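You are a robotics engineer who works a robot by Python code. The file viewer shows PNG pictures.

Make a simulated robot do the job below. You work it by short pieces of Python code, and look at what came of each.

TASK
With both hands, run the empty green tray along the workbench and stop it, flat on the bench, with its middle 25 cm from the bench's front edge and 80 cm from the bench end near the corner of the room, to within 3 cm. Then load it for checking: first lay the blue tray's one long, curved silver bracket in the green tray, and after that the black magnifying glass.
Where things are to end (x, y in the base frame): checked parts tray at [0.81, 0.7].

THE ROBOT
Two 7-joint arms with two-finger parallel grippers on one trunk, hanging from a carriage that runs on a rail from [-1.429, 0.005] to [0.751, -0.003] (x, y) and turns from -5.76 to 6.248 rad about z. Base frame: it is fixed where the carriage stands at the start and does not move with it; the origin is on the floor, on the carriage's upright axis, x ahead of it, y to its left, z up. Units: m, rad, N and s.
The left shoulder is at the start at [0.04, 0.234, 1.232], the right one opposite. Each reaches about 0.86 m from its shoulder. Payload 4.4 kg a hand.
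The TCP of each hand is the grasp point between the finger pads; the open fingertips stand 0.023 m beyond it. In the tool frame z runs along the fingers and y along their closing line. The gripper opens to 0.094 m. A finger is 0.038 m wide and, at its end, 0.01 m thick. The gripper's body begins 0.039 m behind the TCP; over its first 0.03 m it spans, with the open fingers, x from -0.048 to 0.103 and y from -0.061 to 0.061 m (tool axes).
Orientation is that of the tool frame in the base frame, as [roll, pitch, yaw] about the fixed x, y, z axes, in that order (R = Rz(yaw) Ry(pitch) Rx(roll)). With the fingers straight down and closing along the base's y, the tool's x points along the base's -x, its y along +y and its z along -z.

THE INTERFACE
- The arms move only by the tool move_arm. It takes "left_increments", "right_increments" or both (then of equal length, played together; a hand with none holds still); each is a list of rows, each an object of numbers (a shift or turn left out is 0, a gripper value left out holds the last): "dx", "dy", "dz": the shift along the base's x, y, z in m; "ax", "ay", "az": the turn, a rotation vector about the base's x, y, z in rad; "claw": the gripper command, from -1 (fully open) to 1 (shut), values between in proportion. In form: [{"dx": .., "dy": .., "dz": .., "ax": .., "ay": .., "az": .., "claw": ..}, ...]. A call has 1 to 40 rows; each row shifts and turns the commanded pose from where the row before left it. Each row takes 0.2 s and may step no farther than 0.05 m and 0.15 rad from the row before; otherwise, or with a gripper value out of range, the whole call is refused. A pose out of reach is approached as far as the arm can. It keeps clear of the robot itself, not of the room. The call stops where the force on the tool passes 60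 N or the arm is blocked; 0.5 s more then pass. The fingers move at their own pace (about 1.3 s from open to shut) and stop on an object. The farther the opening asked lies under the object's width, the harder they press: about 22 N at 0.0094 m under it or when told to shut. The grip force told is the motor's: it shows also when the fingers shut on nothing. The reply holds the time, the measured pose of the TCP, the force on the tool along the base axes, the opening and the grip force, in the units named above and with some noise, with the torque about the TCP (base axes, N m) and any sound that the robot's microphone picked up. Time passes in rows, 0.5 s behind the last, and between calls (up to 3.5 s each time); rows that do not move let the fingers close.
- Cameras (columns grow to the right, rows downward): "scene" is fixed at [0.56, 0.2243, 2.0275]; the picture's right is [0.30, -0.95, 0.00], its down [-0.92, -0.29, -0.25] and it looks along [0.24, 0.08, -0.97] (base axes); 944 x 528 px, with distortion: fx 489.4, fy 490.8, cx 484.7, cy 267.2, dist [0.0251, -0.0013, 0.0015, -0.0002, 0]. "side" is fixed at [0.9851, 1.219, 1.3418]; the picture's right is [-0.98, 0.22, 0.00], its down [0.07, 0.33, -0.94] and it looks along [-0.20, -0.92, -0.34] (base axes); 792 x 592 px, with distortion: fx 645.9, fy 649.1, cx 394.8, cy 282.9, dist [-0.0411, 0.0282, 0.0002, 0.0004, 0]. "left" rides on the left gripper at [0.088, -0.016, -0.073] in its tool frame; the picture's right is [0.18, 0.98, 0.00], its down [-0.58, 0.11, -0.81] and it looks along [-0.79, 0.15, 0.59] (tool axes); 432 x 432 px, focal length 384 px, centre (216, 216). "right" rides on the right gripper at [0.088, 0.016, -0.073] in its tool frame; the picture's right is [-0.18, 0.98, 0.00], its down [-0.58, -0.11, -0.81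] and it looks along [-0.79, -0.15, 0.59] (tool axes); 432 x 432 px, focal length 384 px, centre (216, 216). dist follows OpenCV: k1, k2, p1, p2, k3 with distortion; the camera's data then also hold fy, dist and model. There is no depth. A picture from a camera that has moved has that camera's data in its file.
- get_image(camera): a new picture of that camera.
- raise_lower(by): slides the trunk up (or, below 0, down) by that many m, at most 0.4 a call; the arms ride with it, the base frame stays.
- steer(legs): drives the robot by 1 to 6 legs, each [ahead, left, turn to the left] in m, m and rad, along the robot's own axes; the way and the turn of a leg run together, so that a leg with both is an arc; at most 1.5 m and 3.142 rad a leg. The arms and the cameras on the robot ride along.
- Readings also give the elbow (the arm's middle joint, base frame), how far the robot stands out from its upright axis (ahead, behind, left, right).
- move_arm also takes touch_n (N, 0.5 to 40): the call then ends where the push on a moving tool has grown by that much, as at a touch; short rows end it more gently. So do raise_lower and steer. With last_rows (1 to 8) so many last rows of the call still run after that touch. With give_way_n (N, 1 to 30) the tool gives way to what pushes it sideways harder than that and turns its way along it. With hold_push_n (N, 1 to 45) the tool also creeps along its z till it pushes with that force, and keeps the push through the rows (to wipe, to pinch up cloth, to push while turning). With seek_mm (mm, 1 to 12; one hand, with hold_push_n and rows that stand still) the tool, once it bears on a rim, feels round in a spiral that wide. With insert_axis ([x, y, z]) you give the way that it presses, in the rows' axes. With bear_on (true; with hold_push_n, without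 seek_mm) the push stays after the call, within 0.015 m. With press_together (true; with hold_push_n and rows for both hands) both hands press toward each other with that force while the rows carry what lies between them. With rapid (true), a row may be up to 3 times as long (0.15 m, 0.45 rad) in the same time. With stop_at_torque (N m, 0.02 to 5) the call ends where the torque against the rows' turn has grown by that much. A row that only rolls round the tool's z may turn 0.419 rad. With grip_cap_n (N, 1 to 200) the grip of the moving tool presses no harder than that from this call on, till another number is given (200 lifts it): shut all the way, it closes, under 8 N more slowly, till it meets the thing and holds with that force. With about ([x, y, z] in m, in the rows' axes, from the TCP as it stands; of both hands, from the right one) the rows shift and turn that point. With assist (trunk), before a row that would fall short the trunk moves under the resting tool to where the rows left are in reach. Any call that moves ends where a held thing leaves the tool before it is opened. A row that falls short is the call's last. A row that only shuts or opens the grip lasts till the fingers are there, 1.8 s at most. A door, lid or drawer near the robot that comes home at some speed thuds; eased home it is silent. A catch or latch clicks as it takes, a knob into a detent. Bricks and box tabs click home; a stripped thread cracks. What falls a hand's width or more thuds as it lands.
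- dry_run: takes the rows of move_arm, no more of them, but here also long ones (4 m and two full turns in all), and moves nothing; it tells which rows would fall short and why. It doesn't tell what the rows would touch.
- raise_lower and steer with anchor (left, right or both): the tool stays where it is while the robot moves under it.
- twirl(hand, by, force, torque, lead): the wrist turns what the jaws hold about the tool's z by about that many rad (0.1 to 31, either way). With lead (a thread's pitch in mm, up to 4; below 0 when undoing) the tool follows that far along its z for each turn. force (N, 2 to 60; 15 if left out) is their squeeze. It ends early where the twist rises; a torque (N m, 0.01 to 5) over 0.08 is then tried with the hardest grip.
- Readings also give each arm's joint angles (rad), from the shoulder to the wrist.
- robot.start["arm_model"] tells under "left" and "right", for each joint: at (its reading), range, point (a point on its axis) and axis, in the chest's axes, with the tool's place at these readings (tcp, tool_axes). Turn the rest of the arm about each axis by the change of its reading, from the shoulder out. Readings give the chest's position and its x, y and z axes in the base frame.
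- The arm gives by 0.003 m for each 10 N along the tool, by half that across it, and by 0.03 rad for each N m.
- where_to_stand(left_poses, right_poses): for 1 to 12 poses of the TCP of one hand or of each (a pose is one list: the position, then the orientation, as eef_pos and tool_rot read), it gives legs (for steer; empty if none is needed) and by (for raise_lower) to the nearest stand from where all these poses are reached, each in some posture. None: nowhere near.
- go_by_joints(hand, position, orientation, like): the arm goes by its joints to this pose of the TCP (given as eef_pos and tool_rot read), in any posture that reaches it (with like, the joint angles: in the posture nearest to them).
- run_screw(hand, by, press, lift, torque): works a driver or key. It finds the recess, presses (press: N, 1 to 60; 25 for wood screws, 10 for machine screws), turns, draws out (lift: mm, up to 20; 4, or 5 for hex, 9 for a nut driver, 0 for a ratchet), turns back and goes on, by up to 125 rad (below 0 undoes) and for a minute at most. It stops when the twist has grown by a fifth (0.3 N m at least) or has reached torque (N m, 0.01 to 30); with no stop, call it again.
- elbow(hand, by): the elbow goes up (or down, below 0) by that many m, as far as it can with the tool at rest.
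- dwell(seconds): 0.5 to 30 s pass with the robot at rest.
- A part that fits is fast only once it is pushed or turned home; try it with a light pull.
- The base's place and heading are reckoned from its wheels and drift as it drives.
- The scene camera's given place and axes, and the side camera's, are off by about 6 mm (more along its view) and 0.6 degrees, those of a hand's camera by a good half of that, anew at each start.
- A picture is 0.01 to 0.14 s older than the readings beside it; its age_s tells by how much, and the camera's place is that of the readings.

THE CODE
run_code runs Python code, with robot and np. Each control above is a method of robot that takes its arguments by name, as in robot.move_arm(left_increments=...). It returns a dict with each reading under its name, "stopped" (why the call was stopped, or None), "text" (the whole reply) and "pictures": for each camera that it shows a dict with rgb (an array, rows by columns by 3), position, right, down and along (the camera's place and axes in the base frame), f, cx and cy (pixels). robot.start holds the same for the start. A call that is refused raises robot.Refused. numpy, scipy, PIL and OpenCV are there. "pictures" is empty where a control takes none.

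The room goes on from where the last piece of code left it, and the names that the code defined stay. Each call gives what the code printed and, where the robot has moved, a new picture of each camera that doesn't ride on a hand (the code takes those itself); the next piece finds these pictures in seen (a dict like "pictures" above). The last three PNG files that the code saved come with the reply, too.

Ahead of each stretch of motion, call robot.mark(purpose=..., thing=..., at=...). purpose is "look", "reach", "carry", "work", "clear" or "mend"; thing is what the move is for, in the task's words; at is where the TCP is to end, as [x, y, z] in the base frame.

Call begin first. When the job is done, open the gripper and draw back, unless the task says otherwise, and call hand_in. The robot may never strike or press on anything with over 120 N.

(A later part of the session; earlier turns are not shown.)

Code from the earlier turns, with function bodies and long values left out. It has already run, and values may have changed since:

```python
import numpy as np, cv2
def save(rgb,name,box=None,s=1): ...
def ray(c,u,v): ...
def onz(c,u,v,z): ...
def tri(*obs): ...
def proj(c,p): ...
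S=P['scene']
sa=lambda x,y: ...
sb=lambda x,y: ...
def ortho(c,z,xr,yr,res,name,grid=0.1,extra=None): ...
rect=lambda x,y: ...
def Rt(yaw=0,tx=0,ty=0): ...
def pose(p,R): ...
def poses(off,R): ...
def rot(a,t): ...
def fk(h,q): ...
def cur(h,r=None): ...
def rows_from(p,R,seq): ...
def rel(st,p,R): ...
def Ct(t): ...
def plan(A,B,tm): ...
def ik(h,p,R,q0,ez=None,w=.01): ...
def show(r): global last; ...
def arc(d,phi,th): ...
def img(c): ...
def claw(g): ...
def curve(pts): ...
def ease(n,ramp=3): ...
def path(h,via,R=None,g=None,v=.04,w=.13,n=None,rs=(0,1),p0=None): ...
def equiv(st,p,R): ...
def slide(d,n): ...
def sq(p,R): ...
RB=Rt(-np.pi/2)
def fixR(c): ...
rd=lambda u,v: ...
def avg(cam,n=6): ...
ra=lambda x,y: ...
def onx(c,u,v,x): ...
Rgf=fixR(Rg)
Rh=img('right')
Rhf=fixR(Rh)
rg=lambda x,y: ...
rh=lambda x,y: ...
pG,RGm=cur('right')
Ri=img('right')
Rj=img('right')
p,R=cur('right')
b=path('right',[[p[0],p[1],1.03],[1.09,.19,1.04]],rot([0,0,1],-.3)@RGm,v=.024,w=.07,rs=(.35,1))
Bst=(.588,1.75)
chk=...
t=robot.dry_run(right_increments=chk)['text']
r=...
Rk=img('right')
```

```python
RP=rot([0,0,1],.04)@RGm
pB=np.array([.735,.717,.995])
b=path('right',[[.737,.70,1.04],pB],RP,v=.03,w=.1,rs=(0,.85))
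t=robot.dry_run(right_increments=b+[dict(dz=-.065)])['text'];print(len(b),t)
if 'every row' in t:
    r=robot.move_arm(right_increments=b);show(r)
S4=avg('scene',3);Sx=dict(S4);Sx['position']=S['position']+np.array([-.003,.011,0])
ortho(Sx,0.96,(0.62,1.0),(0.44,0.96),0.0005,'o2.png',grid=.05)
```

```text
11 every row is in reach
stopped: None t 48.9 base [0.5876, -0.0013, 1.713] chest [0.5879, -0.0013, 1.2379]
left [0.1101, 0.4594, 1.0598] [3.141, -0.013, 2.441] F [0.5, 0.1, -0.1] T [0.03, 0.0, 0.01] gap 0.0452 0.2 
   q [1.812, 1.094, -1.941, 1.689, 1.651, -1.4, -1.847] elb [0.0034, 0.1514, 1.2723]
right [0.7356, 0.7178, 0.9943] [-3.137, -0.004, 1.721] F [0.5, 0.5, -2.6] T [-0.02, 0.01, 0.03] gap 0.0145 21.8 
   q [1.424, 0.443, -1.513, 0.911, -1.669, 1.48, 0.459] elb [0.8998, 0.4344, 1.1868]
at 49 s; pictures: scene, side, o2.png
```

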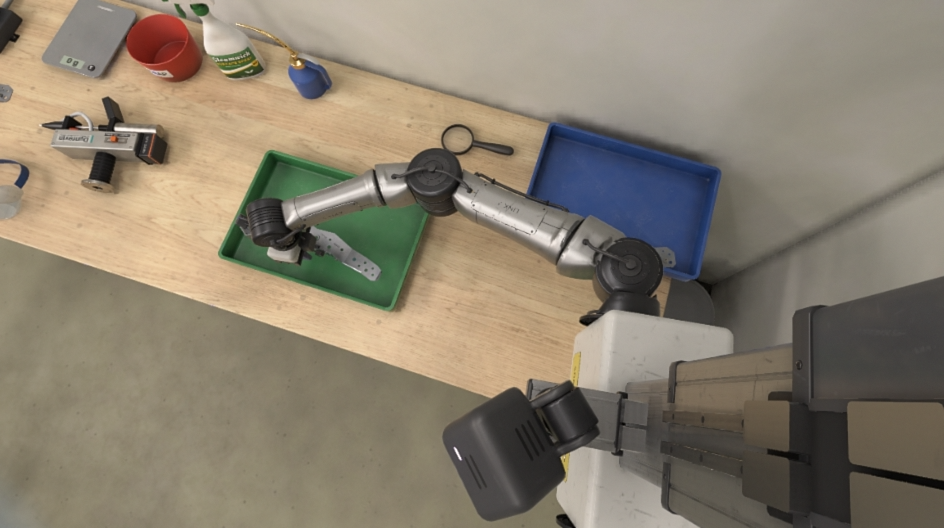

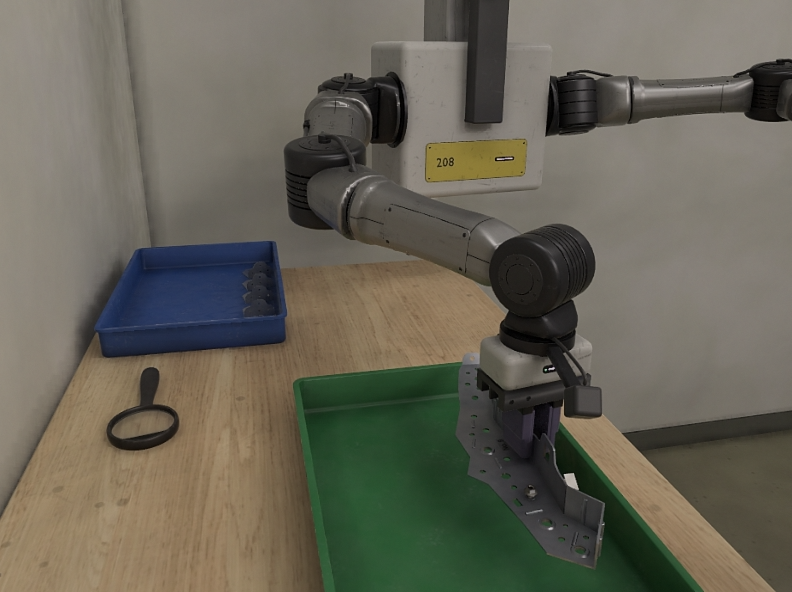

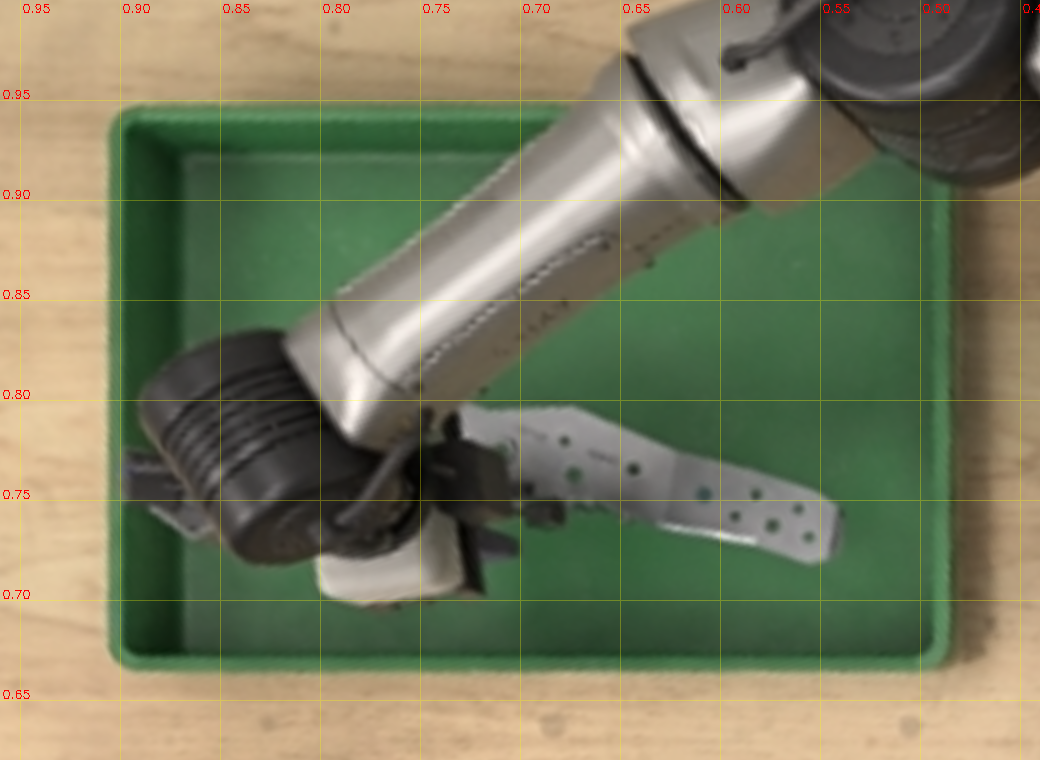

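```python
robot.mark(purpose='carry',thing='long, curved silver bracket',at=[.735,.709,.936])
b=path('right',[[.735,.709,.985],[.735,.709,.945]],RP,v=.016)
r=robot.move_arm(right_increments=b);show(r)
if r['stopped'] is None and r['right_wrist_force'][2]<0:
    r=robot.move_arm(right_increments=[dict(dz=-.002)]*6,touch_n=3.0);show(r)
Rl_=img('right');save(np.hstack([Rk['rgb'],Rl_['rgb']]),'r.png',None,1.8)
```

```text
stopped: None t 50.5 base [0.5875, -0.0013, 1.713] chest [0.5879, -0.0015, 1.2379]
left [0.11, 0.4592, 1.0597] [3.141, -0.013, 2.441] F [0.6, 0.8, -0.9] T [0.01, -0.02, 0.02] gap 0.0452 0.1 
   q [1.812, 1.094, -1.941, 1.688, 1.651, -1.4, -1.847] elb [0.0034, 0.1514, 1.2723]
right [0.7358, 0.7078, 0.9473] [3.139, 0.004, 1.719] F [0.3, 0.0, -2.8] T [-0.05, 0.06, -0.02] gap 0.0145 22.1 
   q [1.358, 0.44, -1.532, 0.913, -1.695, 1.417, 0.473] elb [0.8967, 0.4296, 1.1649]
stopped: stopped in row 6 (right hand): the force on the tool changed by as much as was asked; the commanded pose now lies on the row's line, as far along as the tool got t 52.6 base [0.5875, -0.0013, 1.713] chest [0.5878, -0.0013, 1.2379]
left [0.1099, 0.4593, 1.0598] [3.141, -0.013, 2.441] F [0.2, 0.2, -0.3] T [0.01, -0.02, -0.01] gap 0.0452 0.1 
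   q [1.812, 1.094, -1.941, 1.688, 1.651, -1.4, -1.847] elb [0.0034, 0.1514, 1.2723]
right [0.7347, 0.7086, 0.936] [3.136, 0.001, 1.721] F [0.5, 0.7, -2.2] T [0.01, 0.05, 0.02] gap 0.0145 21.8 
   q [1.344, 0.433, -1.534, 0.899, -1.7, 1.398, 0.468] elb [0.8945, 0.4297, 1.1588]
at 53 s; pictures: scene, side, r.png
```

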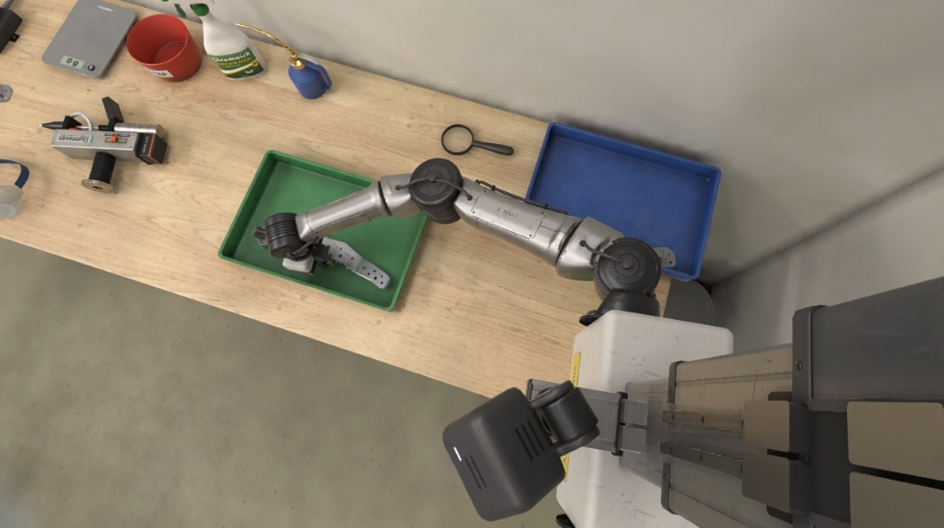

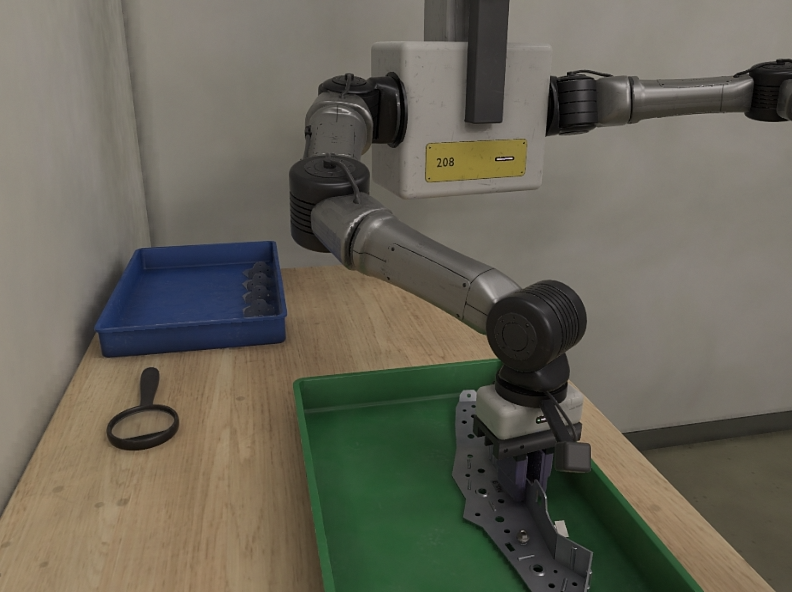

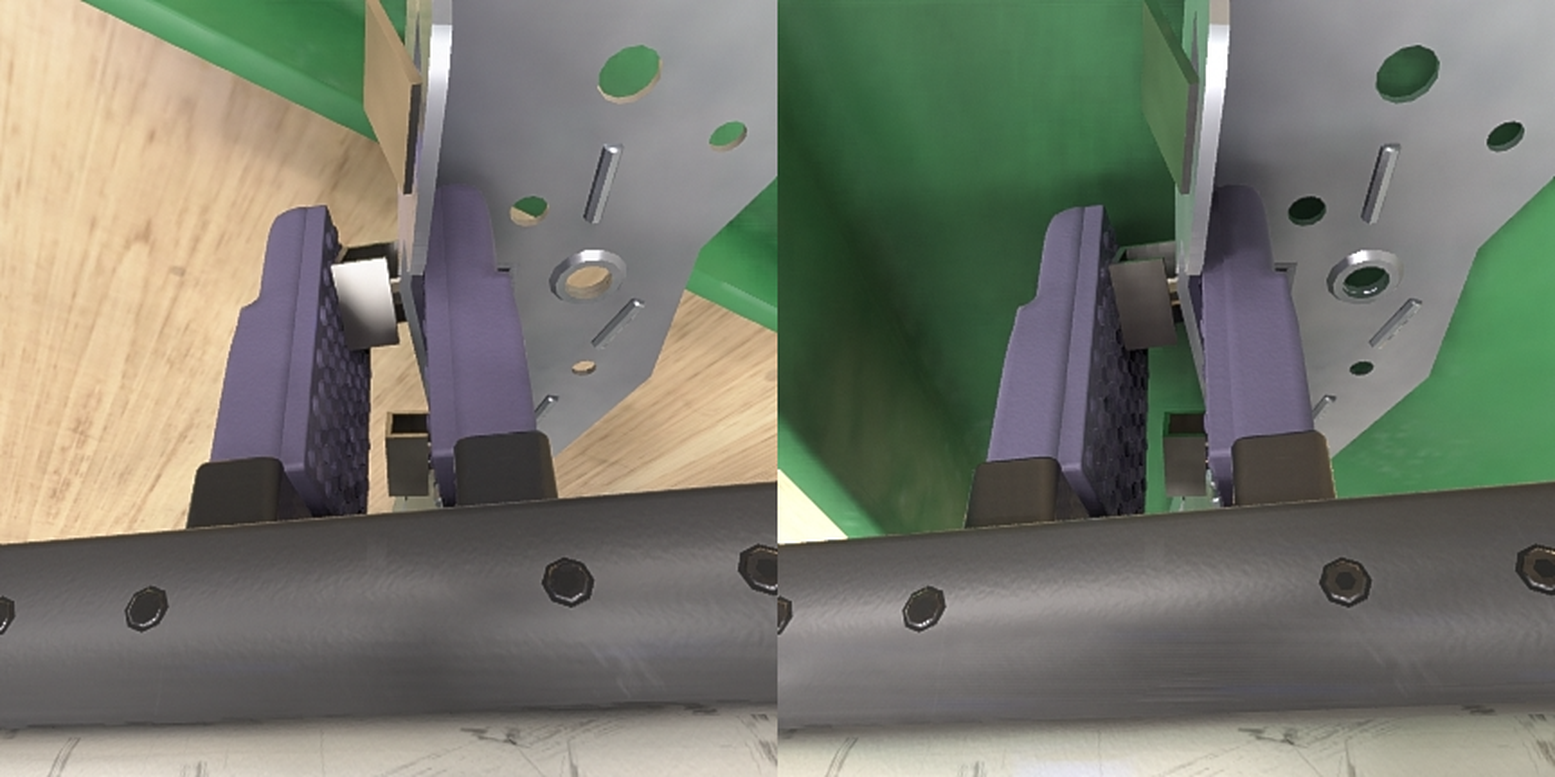

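```python
robot.mark(purpose='clear',thing='long, curved silver bracket',at=[.735,.709,1.02])
r=robot.move_arm(right_increments=[dict(dz=-.001),dict(claw=claw(.036))]);show(r)
RM=Rt(-np.pi/2+.058)
p,R=cur('right')
b=path('right',[[p[0],p[1],1.0],[p[0],p[1],1.05],[1.11,.55,1.05],[1.137,.465,.995]],RM,v=.04,rs=(.25,1))
for i,row in enumerate(b):
    if i>=5: row['claw']=claw(.05)
t=robot.dry_run(right_increments=b)['text'];print(len(b),t)
if 'every row' in t and r['right_finger_gap']>.03:
    robot.mark(purpose='reach',thing='black magnifying glass',at=[1.138,.427,.927])
    r=robot.move_arm(right_increments=b);show(r)
Rm=img('right');save(Rm['rgb'],'r.png',None,2.5)
ortho(fixR(Rm),0.910,(1.07,1.21),(0.32,0.52),0.0002,'o3.png',grid=.01)
```

```text
stopped: None t 53.4 base [0.5875, -0.0013, 1.713] chest [0.5878, -0.0011, 1.2379]
left [0.1099, 0.4596, 1.0598] [3.141, -0.013, 2.441] F [1.1, 1.0, 0.6] T [-0.02, 0.02, -0.01] gap 0.0452 0.1 
   q [1.812, 1.094, -1.941, 1.688, 1.651, -1.4, -1.847] elb [0.0034, 0.1514, 1.2723]
right [0.7356, 0.7094, 0.9357] [3.136, 0.001, 1.721] F [1.0, 0.2, 0.0] T [0.02, -0.02, 0.0] gap 0.0359 0.0 
   q [1.342, 0.433, -1.534, 0.897, -1.702, 1.396, 0.464] elb [0.8936, 0.4315, 1.1612]
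18 every row is in reach
stopped: None t 57.4 base [0.5875, -0.0013, 1.713] chest [0.5878, -0.0012, 1.2379]
left [0.1098, 0.4595, 1.0598] [3.141, -0.013, 2.441] F [0.2, 0.2, 0.2] T [0.02, 0.03, 0.03] gap 0.0452 0.1 
   q [1.812, 1.094, -1.941, 1.688, 1.651, -1.4, -1.847] elb [0.0034, 0.1514, 1.2723]
right [1.1352, 0.4629, 0.9938] [-3.137, 0.001, 1.628] F [-1.1, 0.3, -0.1] T [0.01, -0.02, -0.01] gap 0.0499 0.1 
   q [1.251, 1.587, -1.487, 1.684, -1.588, 1.335, 0.185] elb [1.1804, 0.1462, 1.2315]
at 57 s; pictures: scene, side, r.png, o3.png
```

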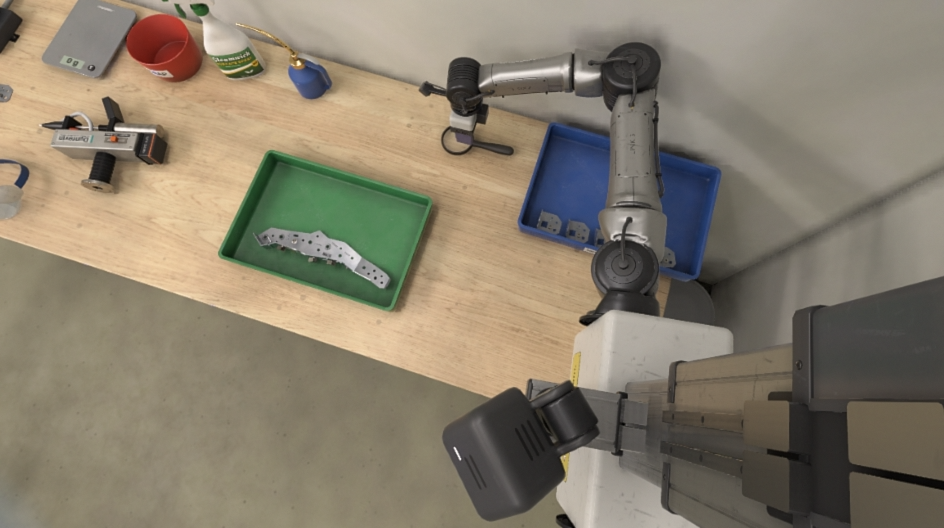

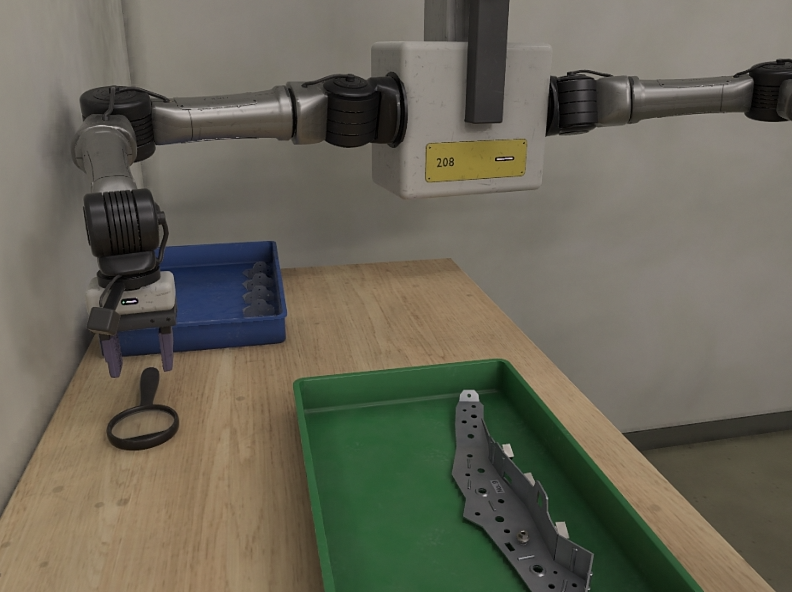

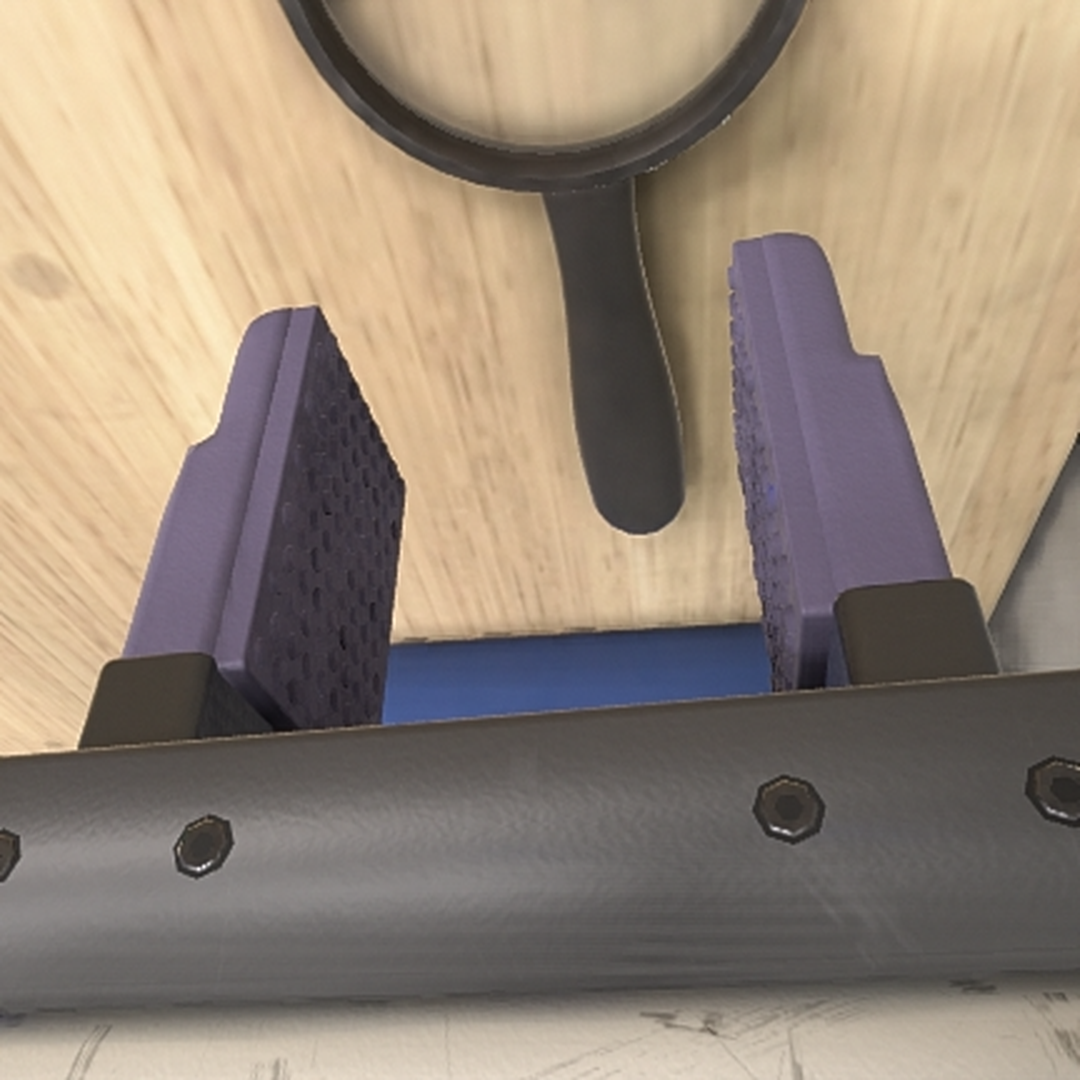

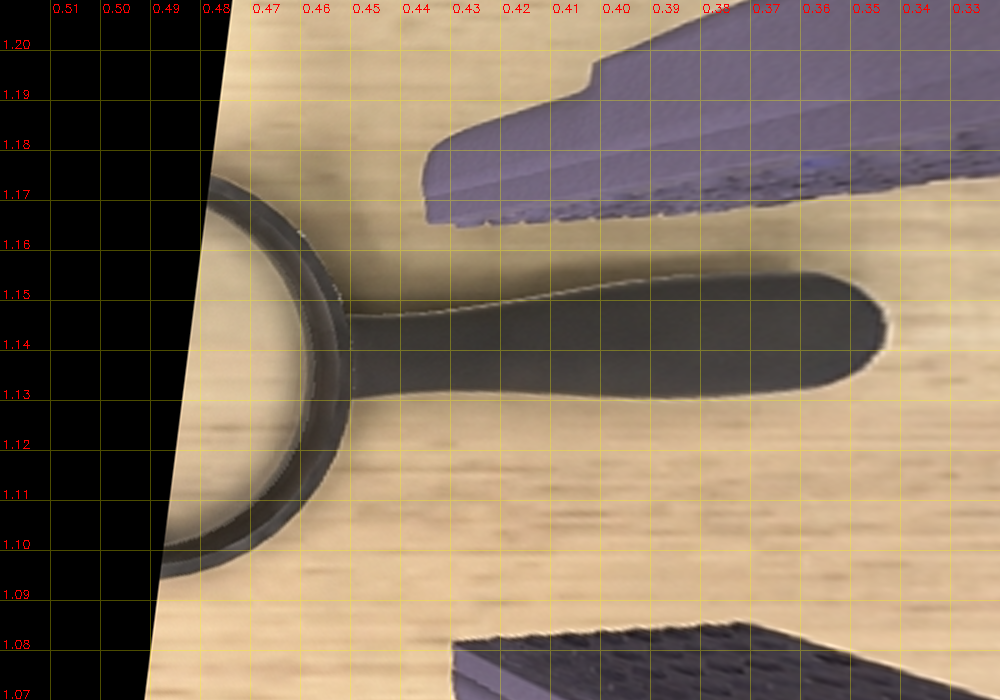

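```python
gM=np.array([1.140,.431,.9275])
b=path('right',[[gM[0],gM[1],.98],gM],RM,g=.042,v=.018)
t=robot.dry_run(right_increments=b+[dict(dz=.08),dict(dx=-.265,dy=.23),dict(dz=-.08)])['text'];print(len(b),t)
if 'every row' in t:
    robot.mark(purpose='reach',thing='black magnifying glass',at=gM.tolist())
    r=robot.move_arm(right_increments=b);show(r)
Rn=img('right');save(Rn['rgb'],'r.png',None,2)
save(np.clip(np.asarray(img('side')['rgb'],float)*1.5,0,255),'b.png',(75,310,225,460),6)
```

```text
7 every row is in reach
stopped: None t 59.2 base [0.5875, -0.0013, 1.713] chest [0.5878, -0.0011, 1.2379]
left [0.1099, 0.4596, 1.0599] [3.14, -0.014, 2.441] F [-0.1, 0.1, 0.5] T [0.01, 0.02, -0.01] gap 0.0452 0.0 
   q [1.812, 1.094, -1.941, 1.689, 1.651, -1.4, -1.847] elb [0.0034, 0.1514, 1.2723]
right [1.1413, 0.4325, 0.9267] [-3.137, 0.001, 1.628] F [0.6, 0.7, 0.6] T [-0.03, -0.01, 0.01] gap 0.0419 0.0 
   q [1.133, 1.604, -1.576, 1.702, -1.611, 1.129, 0.19] elb [1.1856, 0.1404, 1.233]
at 59 s; pictures: scene, side, r.png, b.png
```

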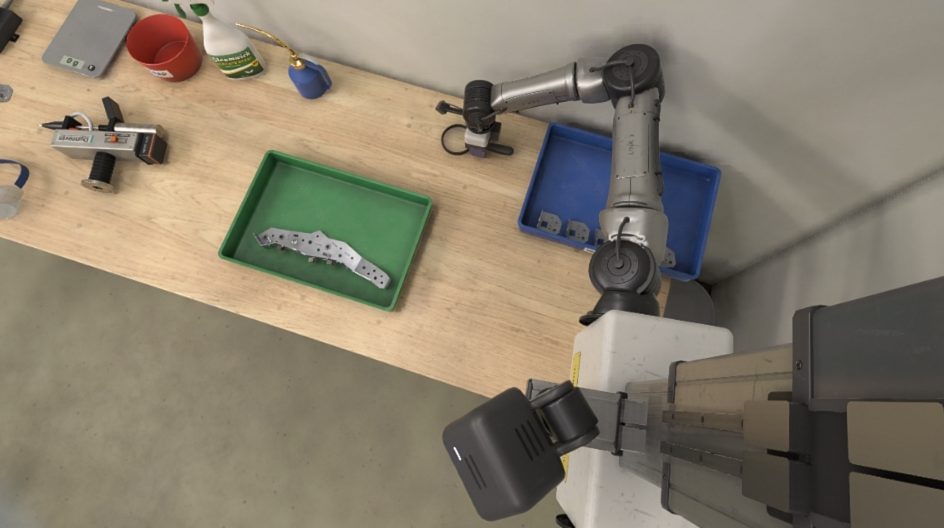

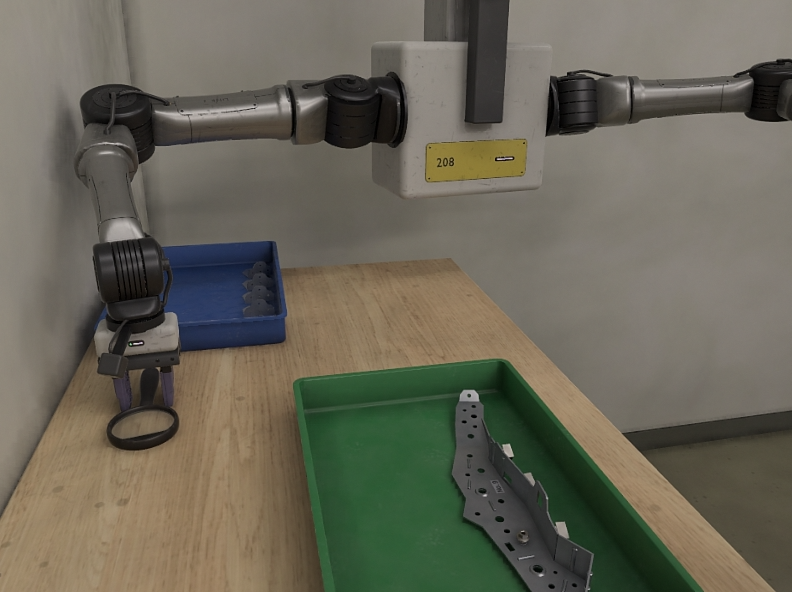

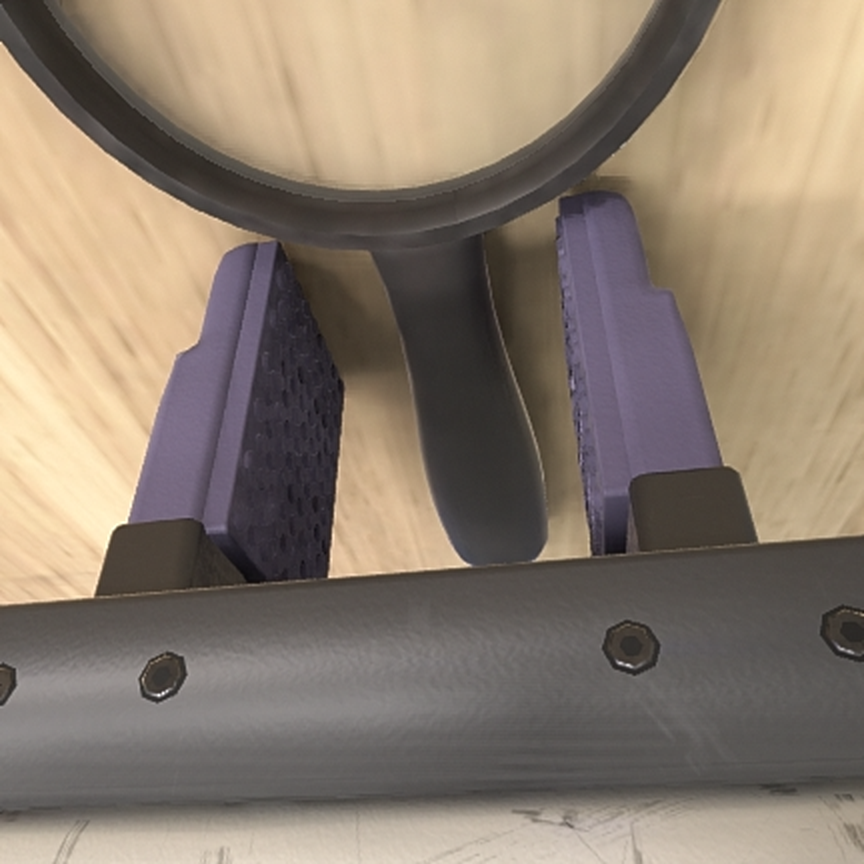

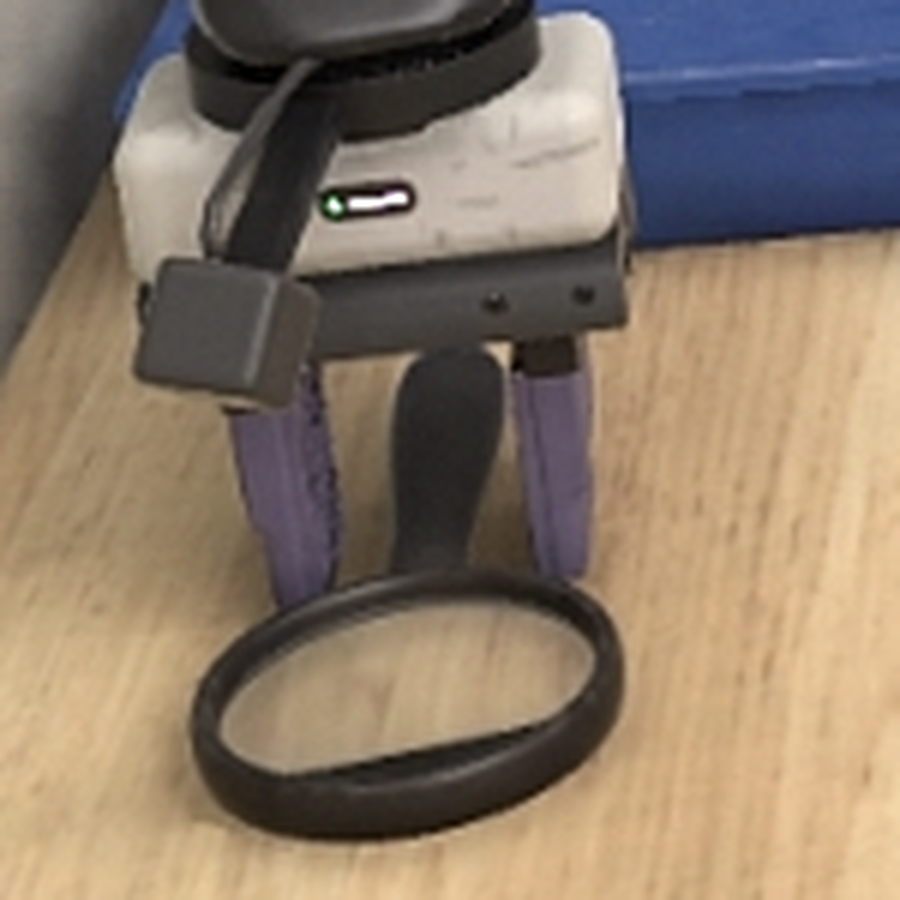

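```python
r=robot.move_arm(right_increments=[dict(dy=.0015,dz=-.001,claw=claw(.032)),dict(claw=1)]);show(r)
pM,RMm=cur('right');Ro1=img('right')
if r['stopped'] is None and r['right_finger_gap']>.01:
    robot.mark(purpose='carry',thing='black magnifying glass',at=[.872,.665,.931])
    r=robot.move_arm(right_increments=[dict(dz=z) for z in (.003,.005,.006,.006,.004)]);show(r)
Ro2=img('right');save(np.hstack([Ro1['rgb'],Ro2['rgb']]),'r.png',None,1.8)
save(np.clip(np.asarray(img('side')['rgb'],float)*1.5,0,255),'b.png',(75,310,225,460),6)
```

```text
stopped: None t 60.4 base [0.5875, -0.0013, 1.713] chest [0.5878, -0.0011, 1.2379]
left [0.1099, 0.4596, 1.0598] [3.14, -0.012, 2.441] F [-0.3, 0.1, 0.2] T [-0.03, -0.02, 0.01] gap 0.0452 0.0 
   q [1.812, 1.094, -1.941, 1.688, 1.651, -1.4, -1.847] elb [0.0034, 0.1514, 1.2723]
right [1.141, 0.4343, 0.9265] [-3.137, 0.001, 1.628] F [-0.2, -0.5, 0.8] T [-0.02, -0.01, -0.02] gap 0.0188 22.0 
   q [1.131, 1.599, -1.574, 1.696, -1.611, 1.129, 0.19] elb [1.1852, 0.1457, 1.2274]
stopped: None t 61.7 base [0.5875, -0.0013, 1.713] chest [0.5878, -0.0012, 1.2379]
left [0.1099, 0.4595, 1.0599] [3.14, -0.012, 2.441] F [-0.2, -0.3, -0.2] T [0.02, 0.01, -0.01] gap 0.0452 0.1 
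   q [1.812, 1.094, -1.941, 1.688, 1.651, -1.4, -1.847] elb [0.0034, 0.1514, 1.2723]
right [1.141, 0.4333, 0.9504] [-3.137, 0.003, 1.628] F [0.1, -0.2, -1.2] T [-0.01, -0.01, 0.0] gap 0.0188 21.4 
   q [1.154, 1.627, -1.534, 1.723, -1.602, 1.19, 0.187] elb [1.1862, 0.1331, 1.2327]
at 62 s; pictures: scene, side, r.png, b.png
```

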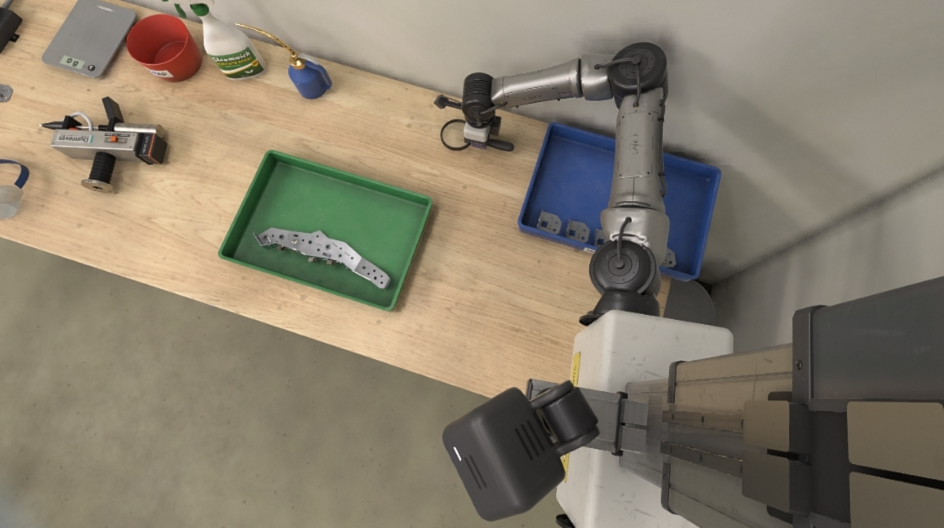

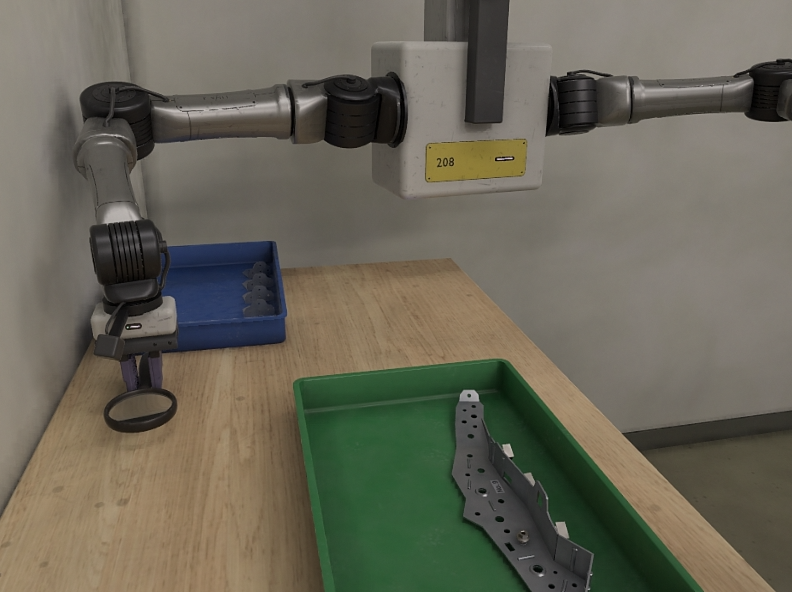

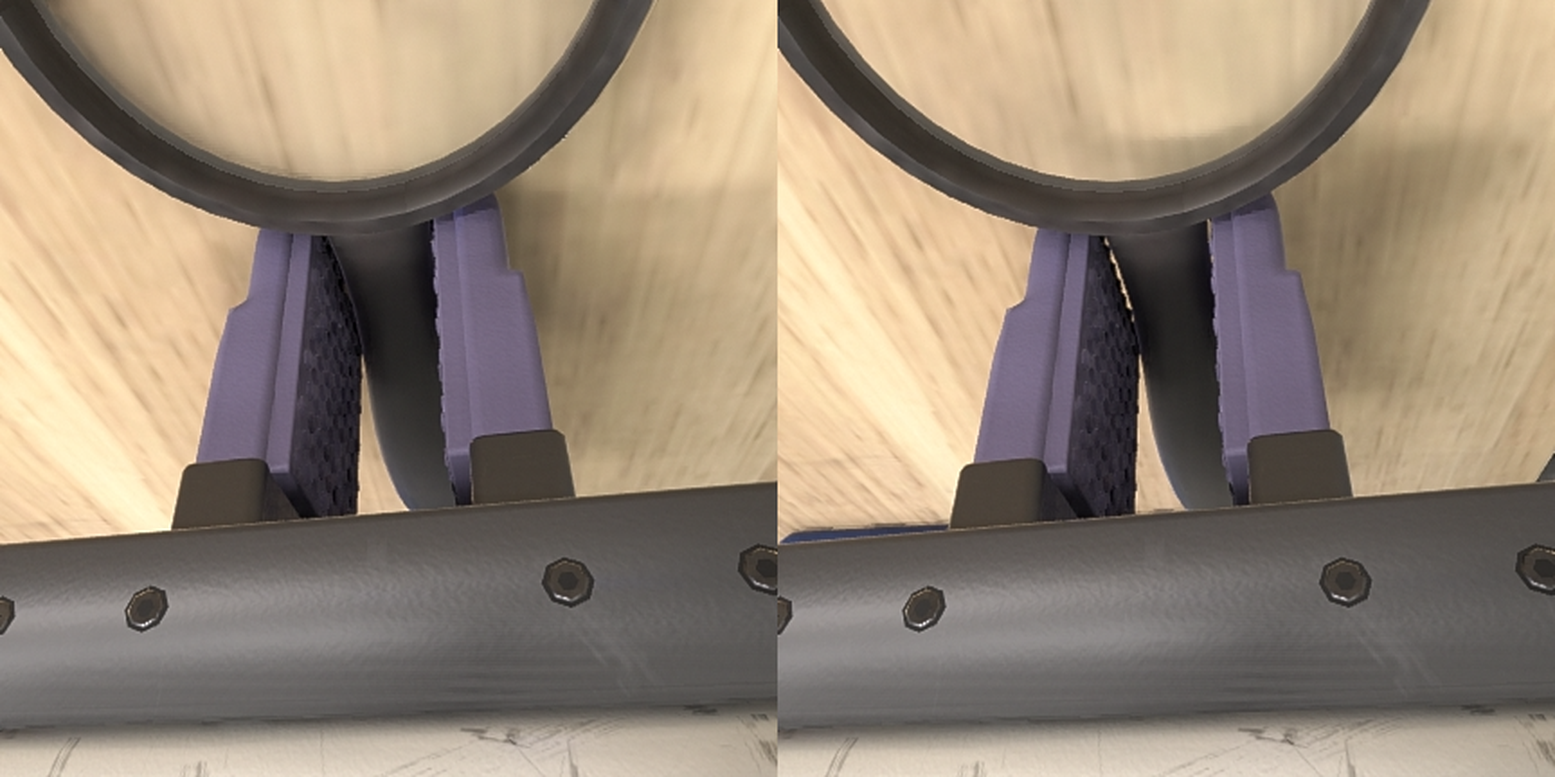

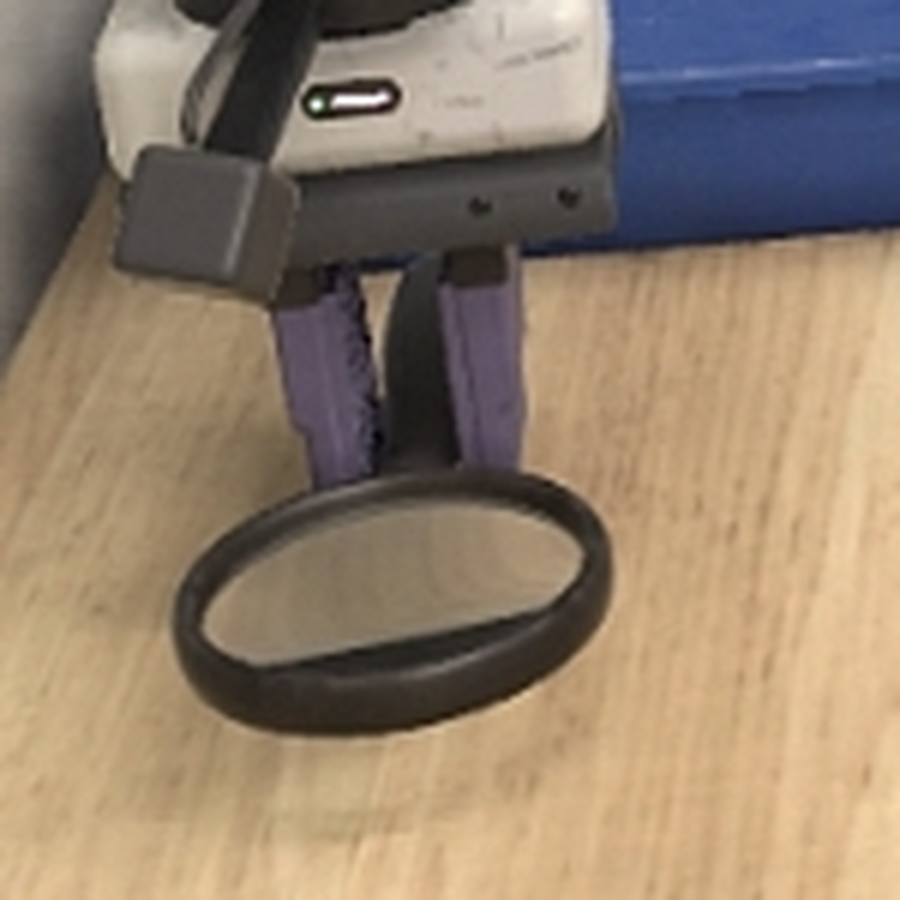

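```python
p,R=cur('right');pP=np.array([.874,.655,.940])
b=path('right',[[p[0]-.005,p[1]+.005,1.025],[pP[0],pP[1],1.03],[pP[0],pP[1],.985],pP],RM,v=.03)
c,s=curve([p,[p[0]-.005,p[1]+.005,1.025],[pP[0],pP[1],1.03],[pP[0],pP[1],.985],pP])
m=(c[:,0]>.885)&(c[:,0]<1.02);print('lowest TCP over rim',c[m,2].min())
t=robot.dry_run(right_increments=b)['text'];print(len(b),t)
if 'every row' in t and c[m,2].min()>1.0:
    robot.mark(purpose='carry',thing='black magnifying glass',at=[.874,.655,.931])
    r=robot.move_arm(right_increments=b);show(r)
    if r['stopped'] is None:
        n=int(np.ceil((r['right_eef_pos'][2]-.927)/.002))
        r=robot.move_arm(right_increments=[dict(dz=-.002)]*n,touch_n=3.0);show(r)
Rp=img('right');save(np.hstack([Ro2['rgb'],Rp['rgb']]),'r.png',None,1.8)
save(np.clip(np.asarray(img('side')['rgb'],float)*1.5,0,255),'b.png',(290,370,490,570),5)
```

```text
lowest TCP over rim 1.0185458477019615
18 every row is in reach
stopped: None t 65.7 base [0.5875, -0.0013, 1.713] chest [0.588, -0.0031, 1.2347]
left [0.1099, 0.4595, 1.0599] [3.139, -0.015, 2.44] F [0.4, -0.3, 0.2] T [-0.02, 0.02, 0.01] gap 0.0452 0.1 
   q [1.815, 1.094, -1.939, 1.689, 1.653, -1.403, -1.847] elb [0.0076, 0.1503, 1.2732]
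right [0.8753, 0.6554, 0.9411] [3.136, -0.001, 1.626] F [-0.4, -0.4, -1.5] T [-0.04, 0.0, 0.0] gap 0.0187 21.6 
   q [1.318, 0.82, -1.527, 1.264, -1.698, 1.386, 0.536] elb [1.028, 0.3752, 1.1655]
stopped: stopped in row 7 (right hand): the force on the tool changed by as much as was asked; the commanded pose now lies on the row's line, as far along as the tool got t 67.6 base [0.5875, -0.0013, 1.713] chest [0.588, -0.003, 1.2347]
left [0.11, 0.4596, 1.0598] [3.14, -0.013, 2.439] F [-0.2, -0.4, 0.4] T [-0.02, -0.01, 0.03] gap 0.0452 0.1 
   q [1.815, 1.094, -1.939, 1.689, 1.653, -1.403, -1.847] elb [0.0076, 0.1503, 1.2732]
right [0.8733, 0.6559, 0.9306] [3.138, -0.002, 1.626] F [-0.2, -0.2, 0.2] T [0.02, 0.03, 0.02] gap 0.0187 21.9 
   q [1.302, 0.813, -1.529, 1.255, -1.703, 1.368, 0.536] elb [1.0227, 0.3734, 1.16]
at 68 s; pictures: scene, side, r.png, b.png
```

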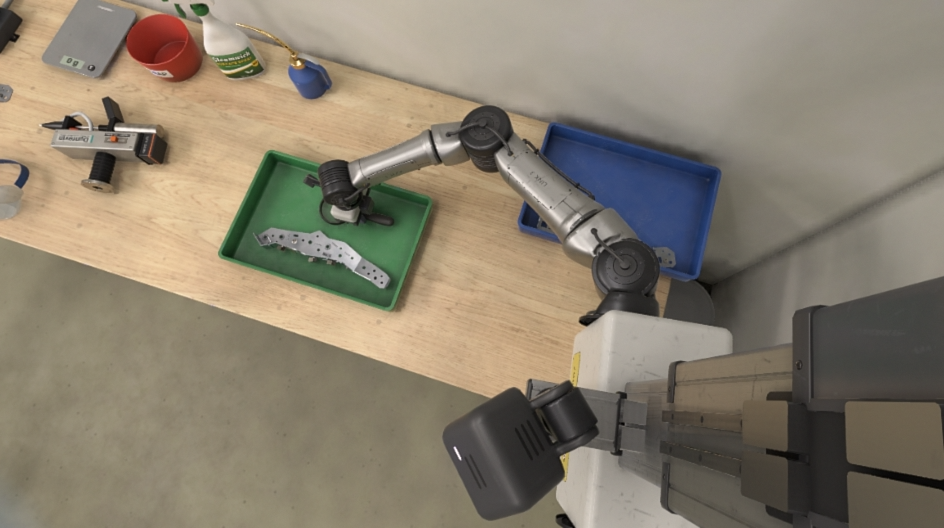

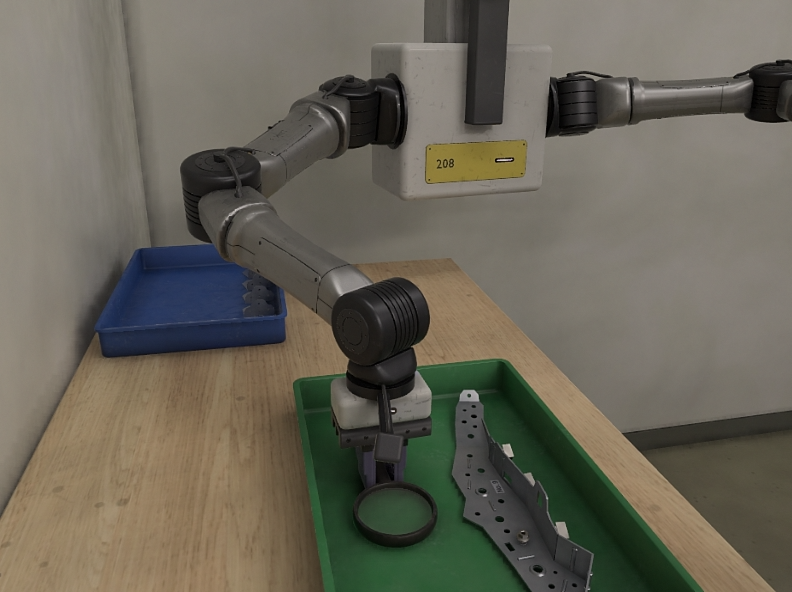

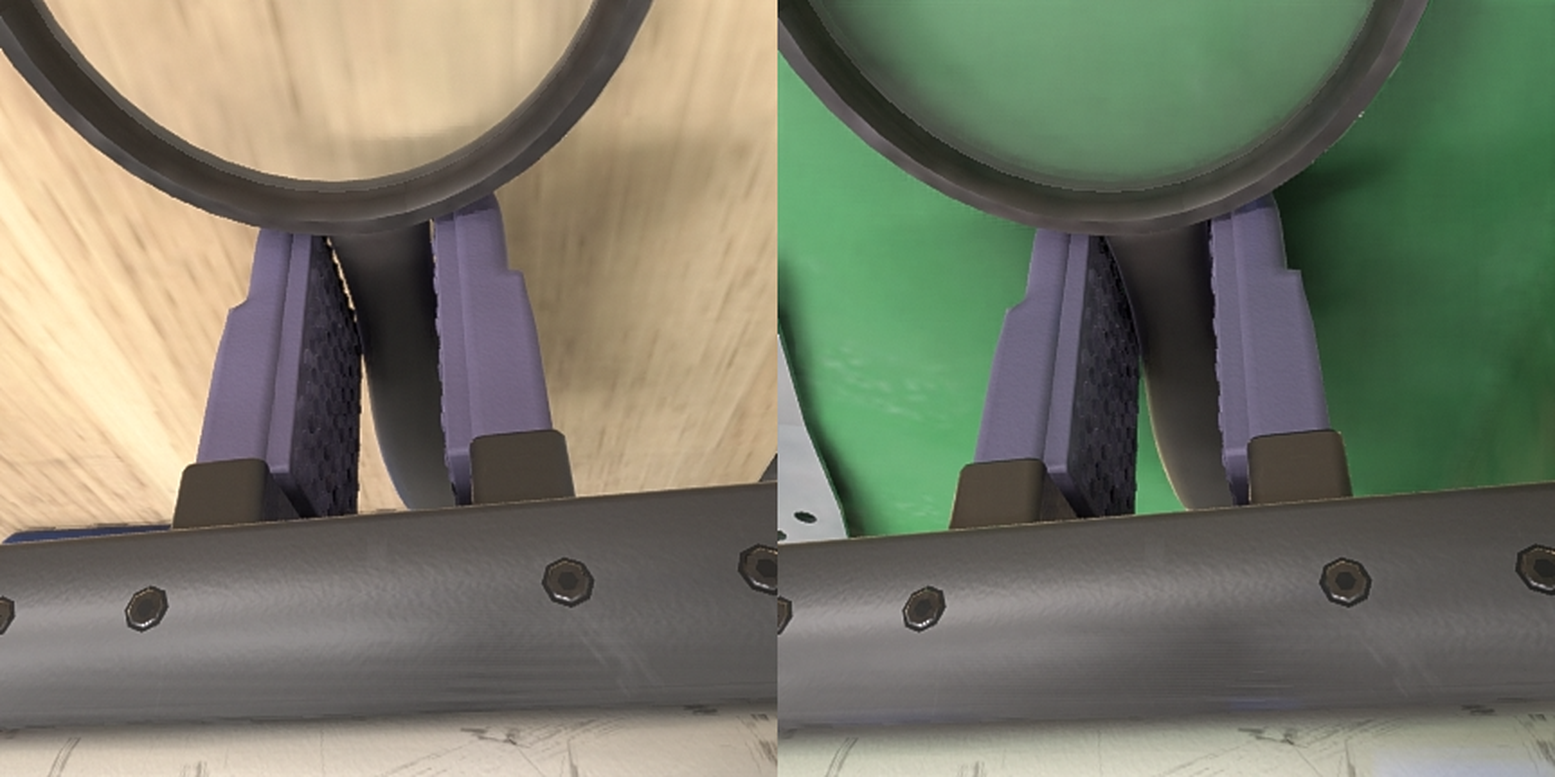

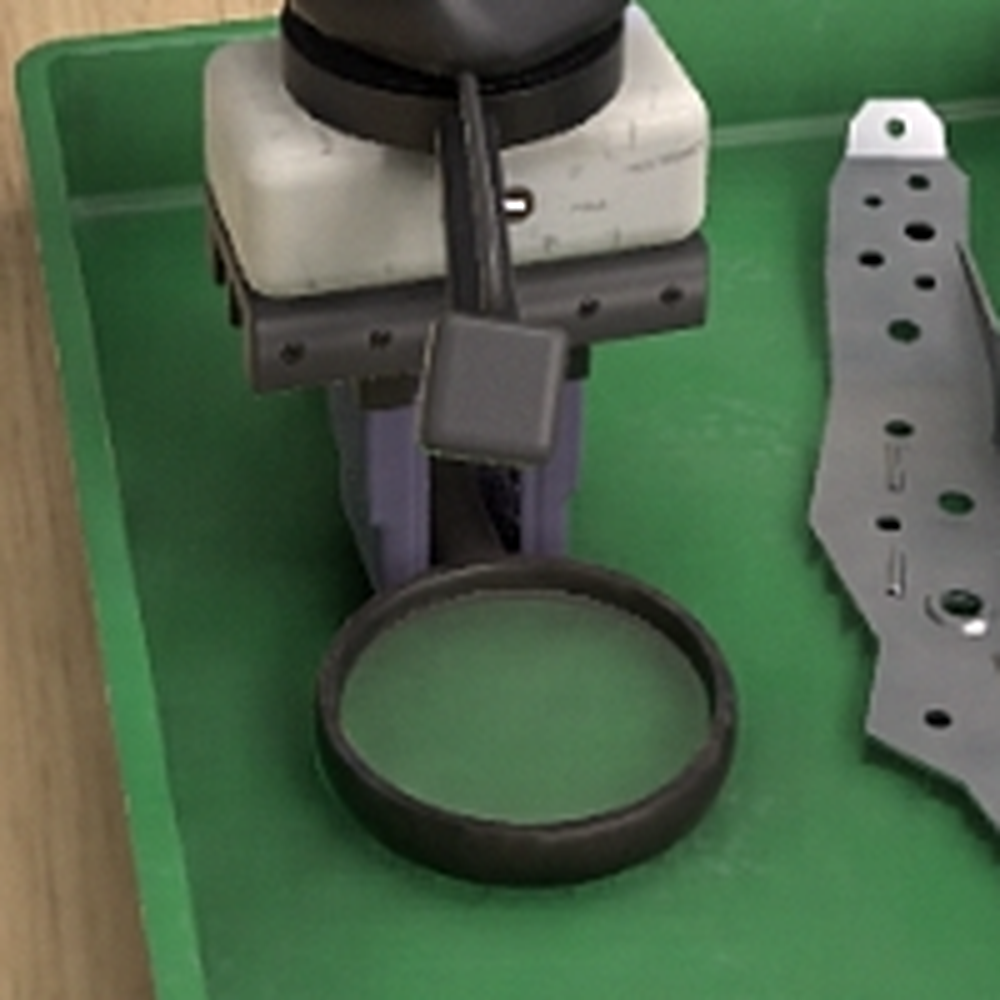

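```python
robot.mark(purpose='clear',thing='black magnifying glass',at=[.89,.52,1.11])
p,R=cur('right')
b=path('right',[[p[0],p[1]-.004,1.05],[.89,.52,1.11]],RM,v=.035)
for i,row in enumerate(b):
    if i>=4: row['claw']=-1
b=[dict(claw=claw(.045))]+b
t=robot.dry_run(right_increments=b)['text'];print(t)
r=robot.move_arm(right_increments=b);show(r)
S5=avg('scene',3);D5=img('side')
ortho(S5,0.951,(0.5,1.3),(-0.22,1.0),0.0008,'o2.png',grid=.05)
save(np.abs(S5['rgb']-np.asarray(S['rgb'],float)).clip(0,85)*3,'d.png',None,1.5)
```

```text
every row is in reach
stopped: None t 70.8 base [0.5875, -0.0013, 1.713] chest [0.588, -0.0031, 1.2347]
left [0.1099, 0.4595, 1.0598] [3.14, -0.013, 2.439] F [-0.5, 0.3, -1.1] T [0.01, -0.03, 0.01] gap 0.0452 0.0 
   q [1.815, 1.096, -1.939, 1.689, 1.653, -1.403, -1.847] elb [0.0076, 0.1503, 1.2732]
right [0.8914, 0.5194, 1.1113] [-3.141, 0.0, 1.626] F [0.1, -0.1, -0.3] T [0.0, 0.01, -0.02] gap 0.0936 0.1 
   q [1.513, 1.175, -1.395, 1.915, -1.552, 1.693, 0.824] elb [1.1225, 0.2914, 1.232]
at 71 s; pictures: scene, side, o2.png, d.png
```

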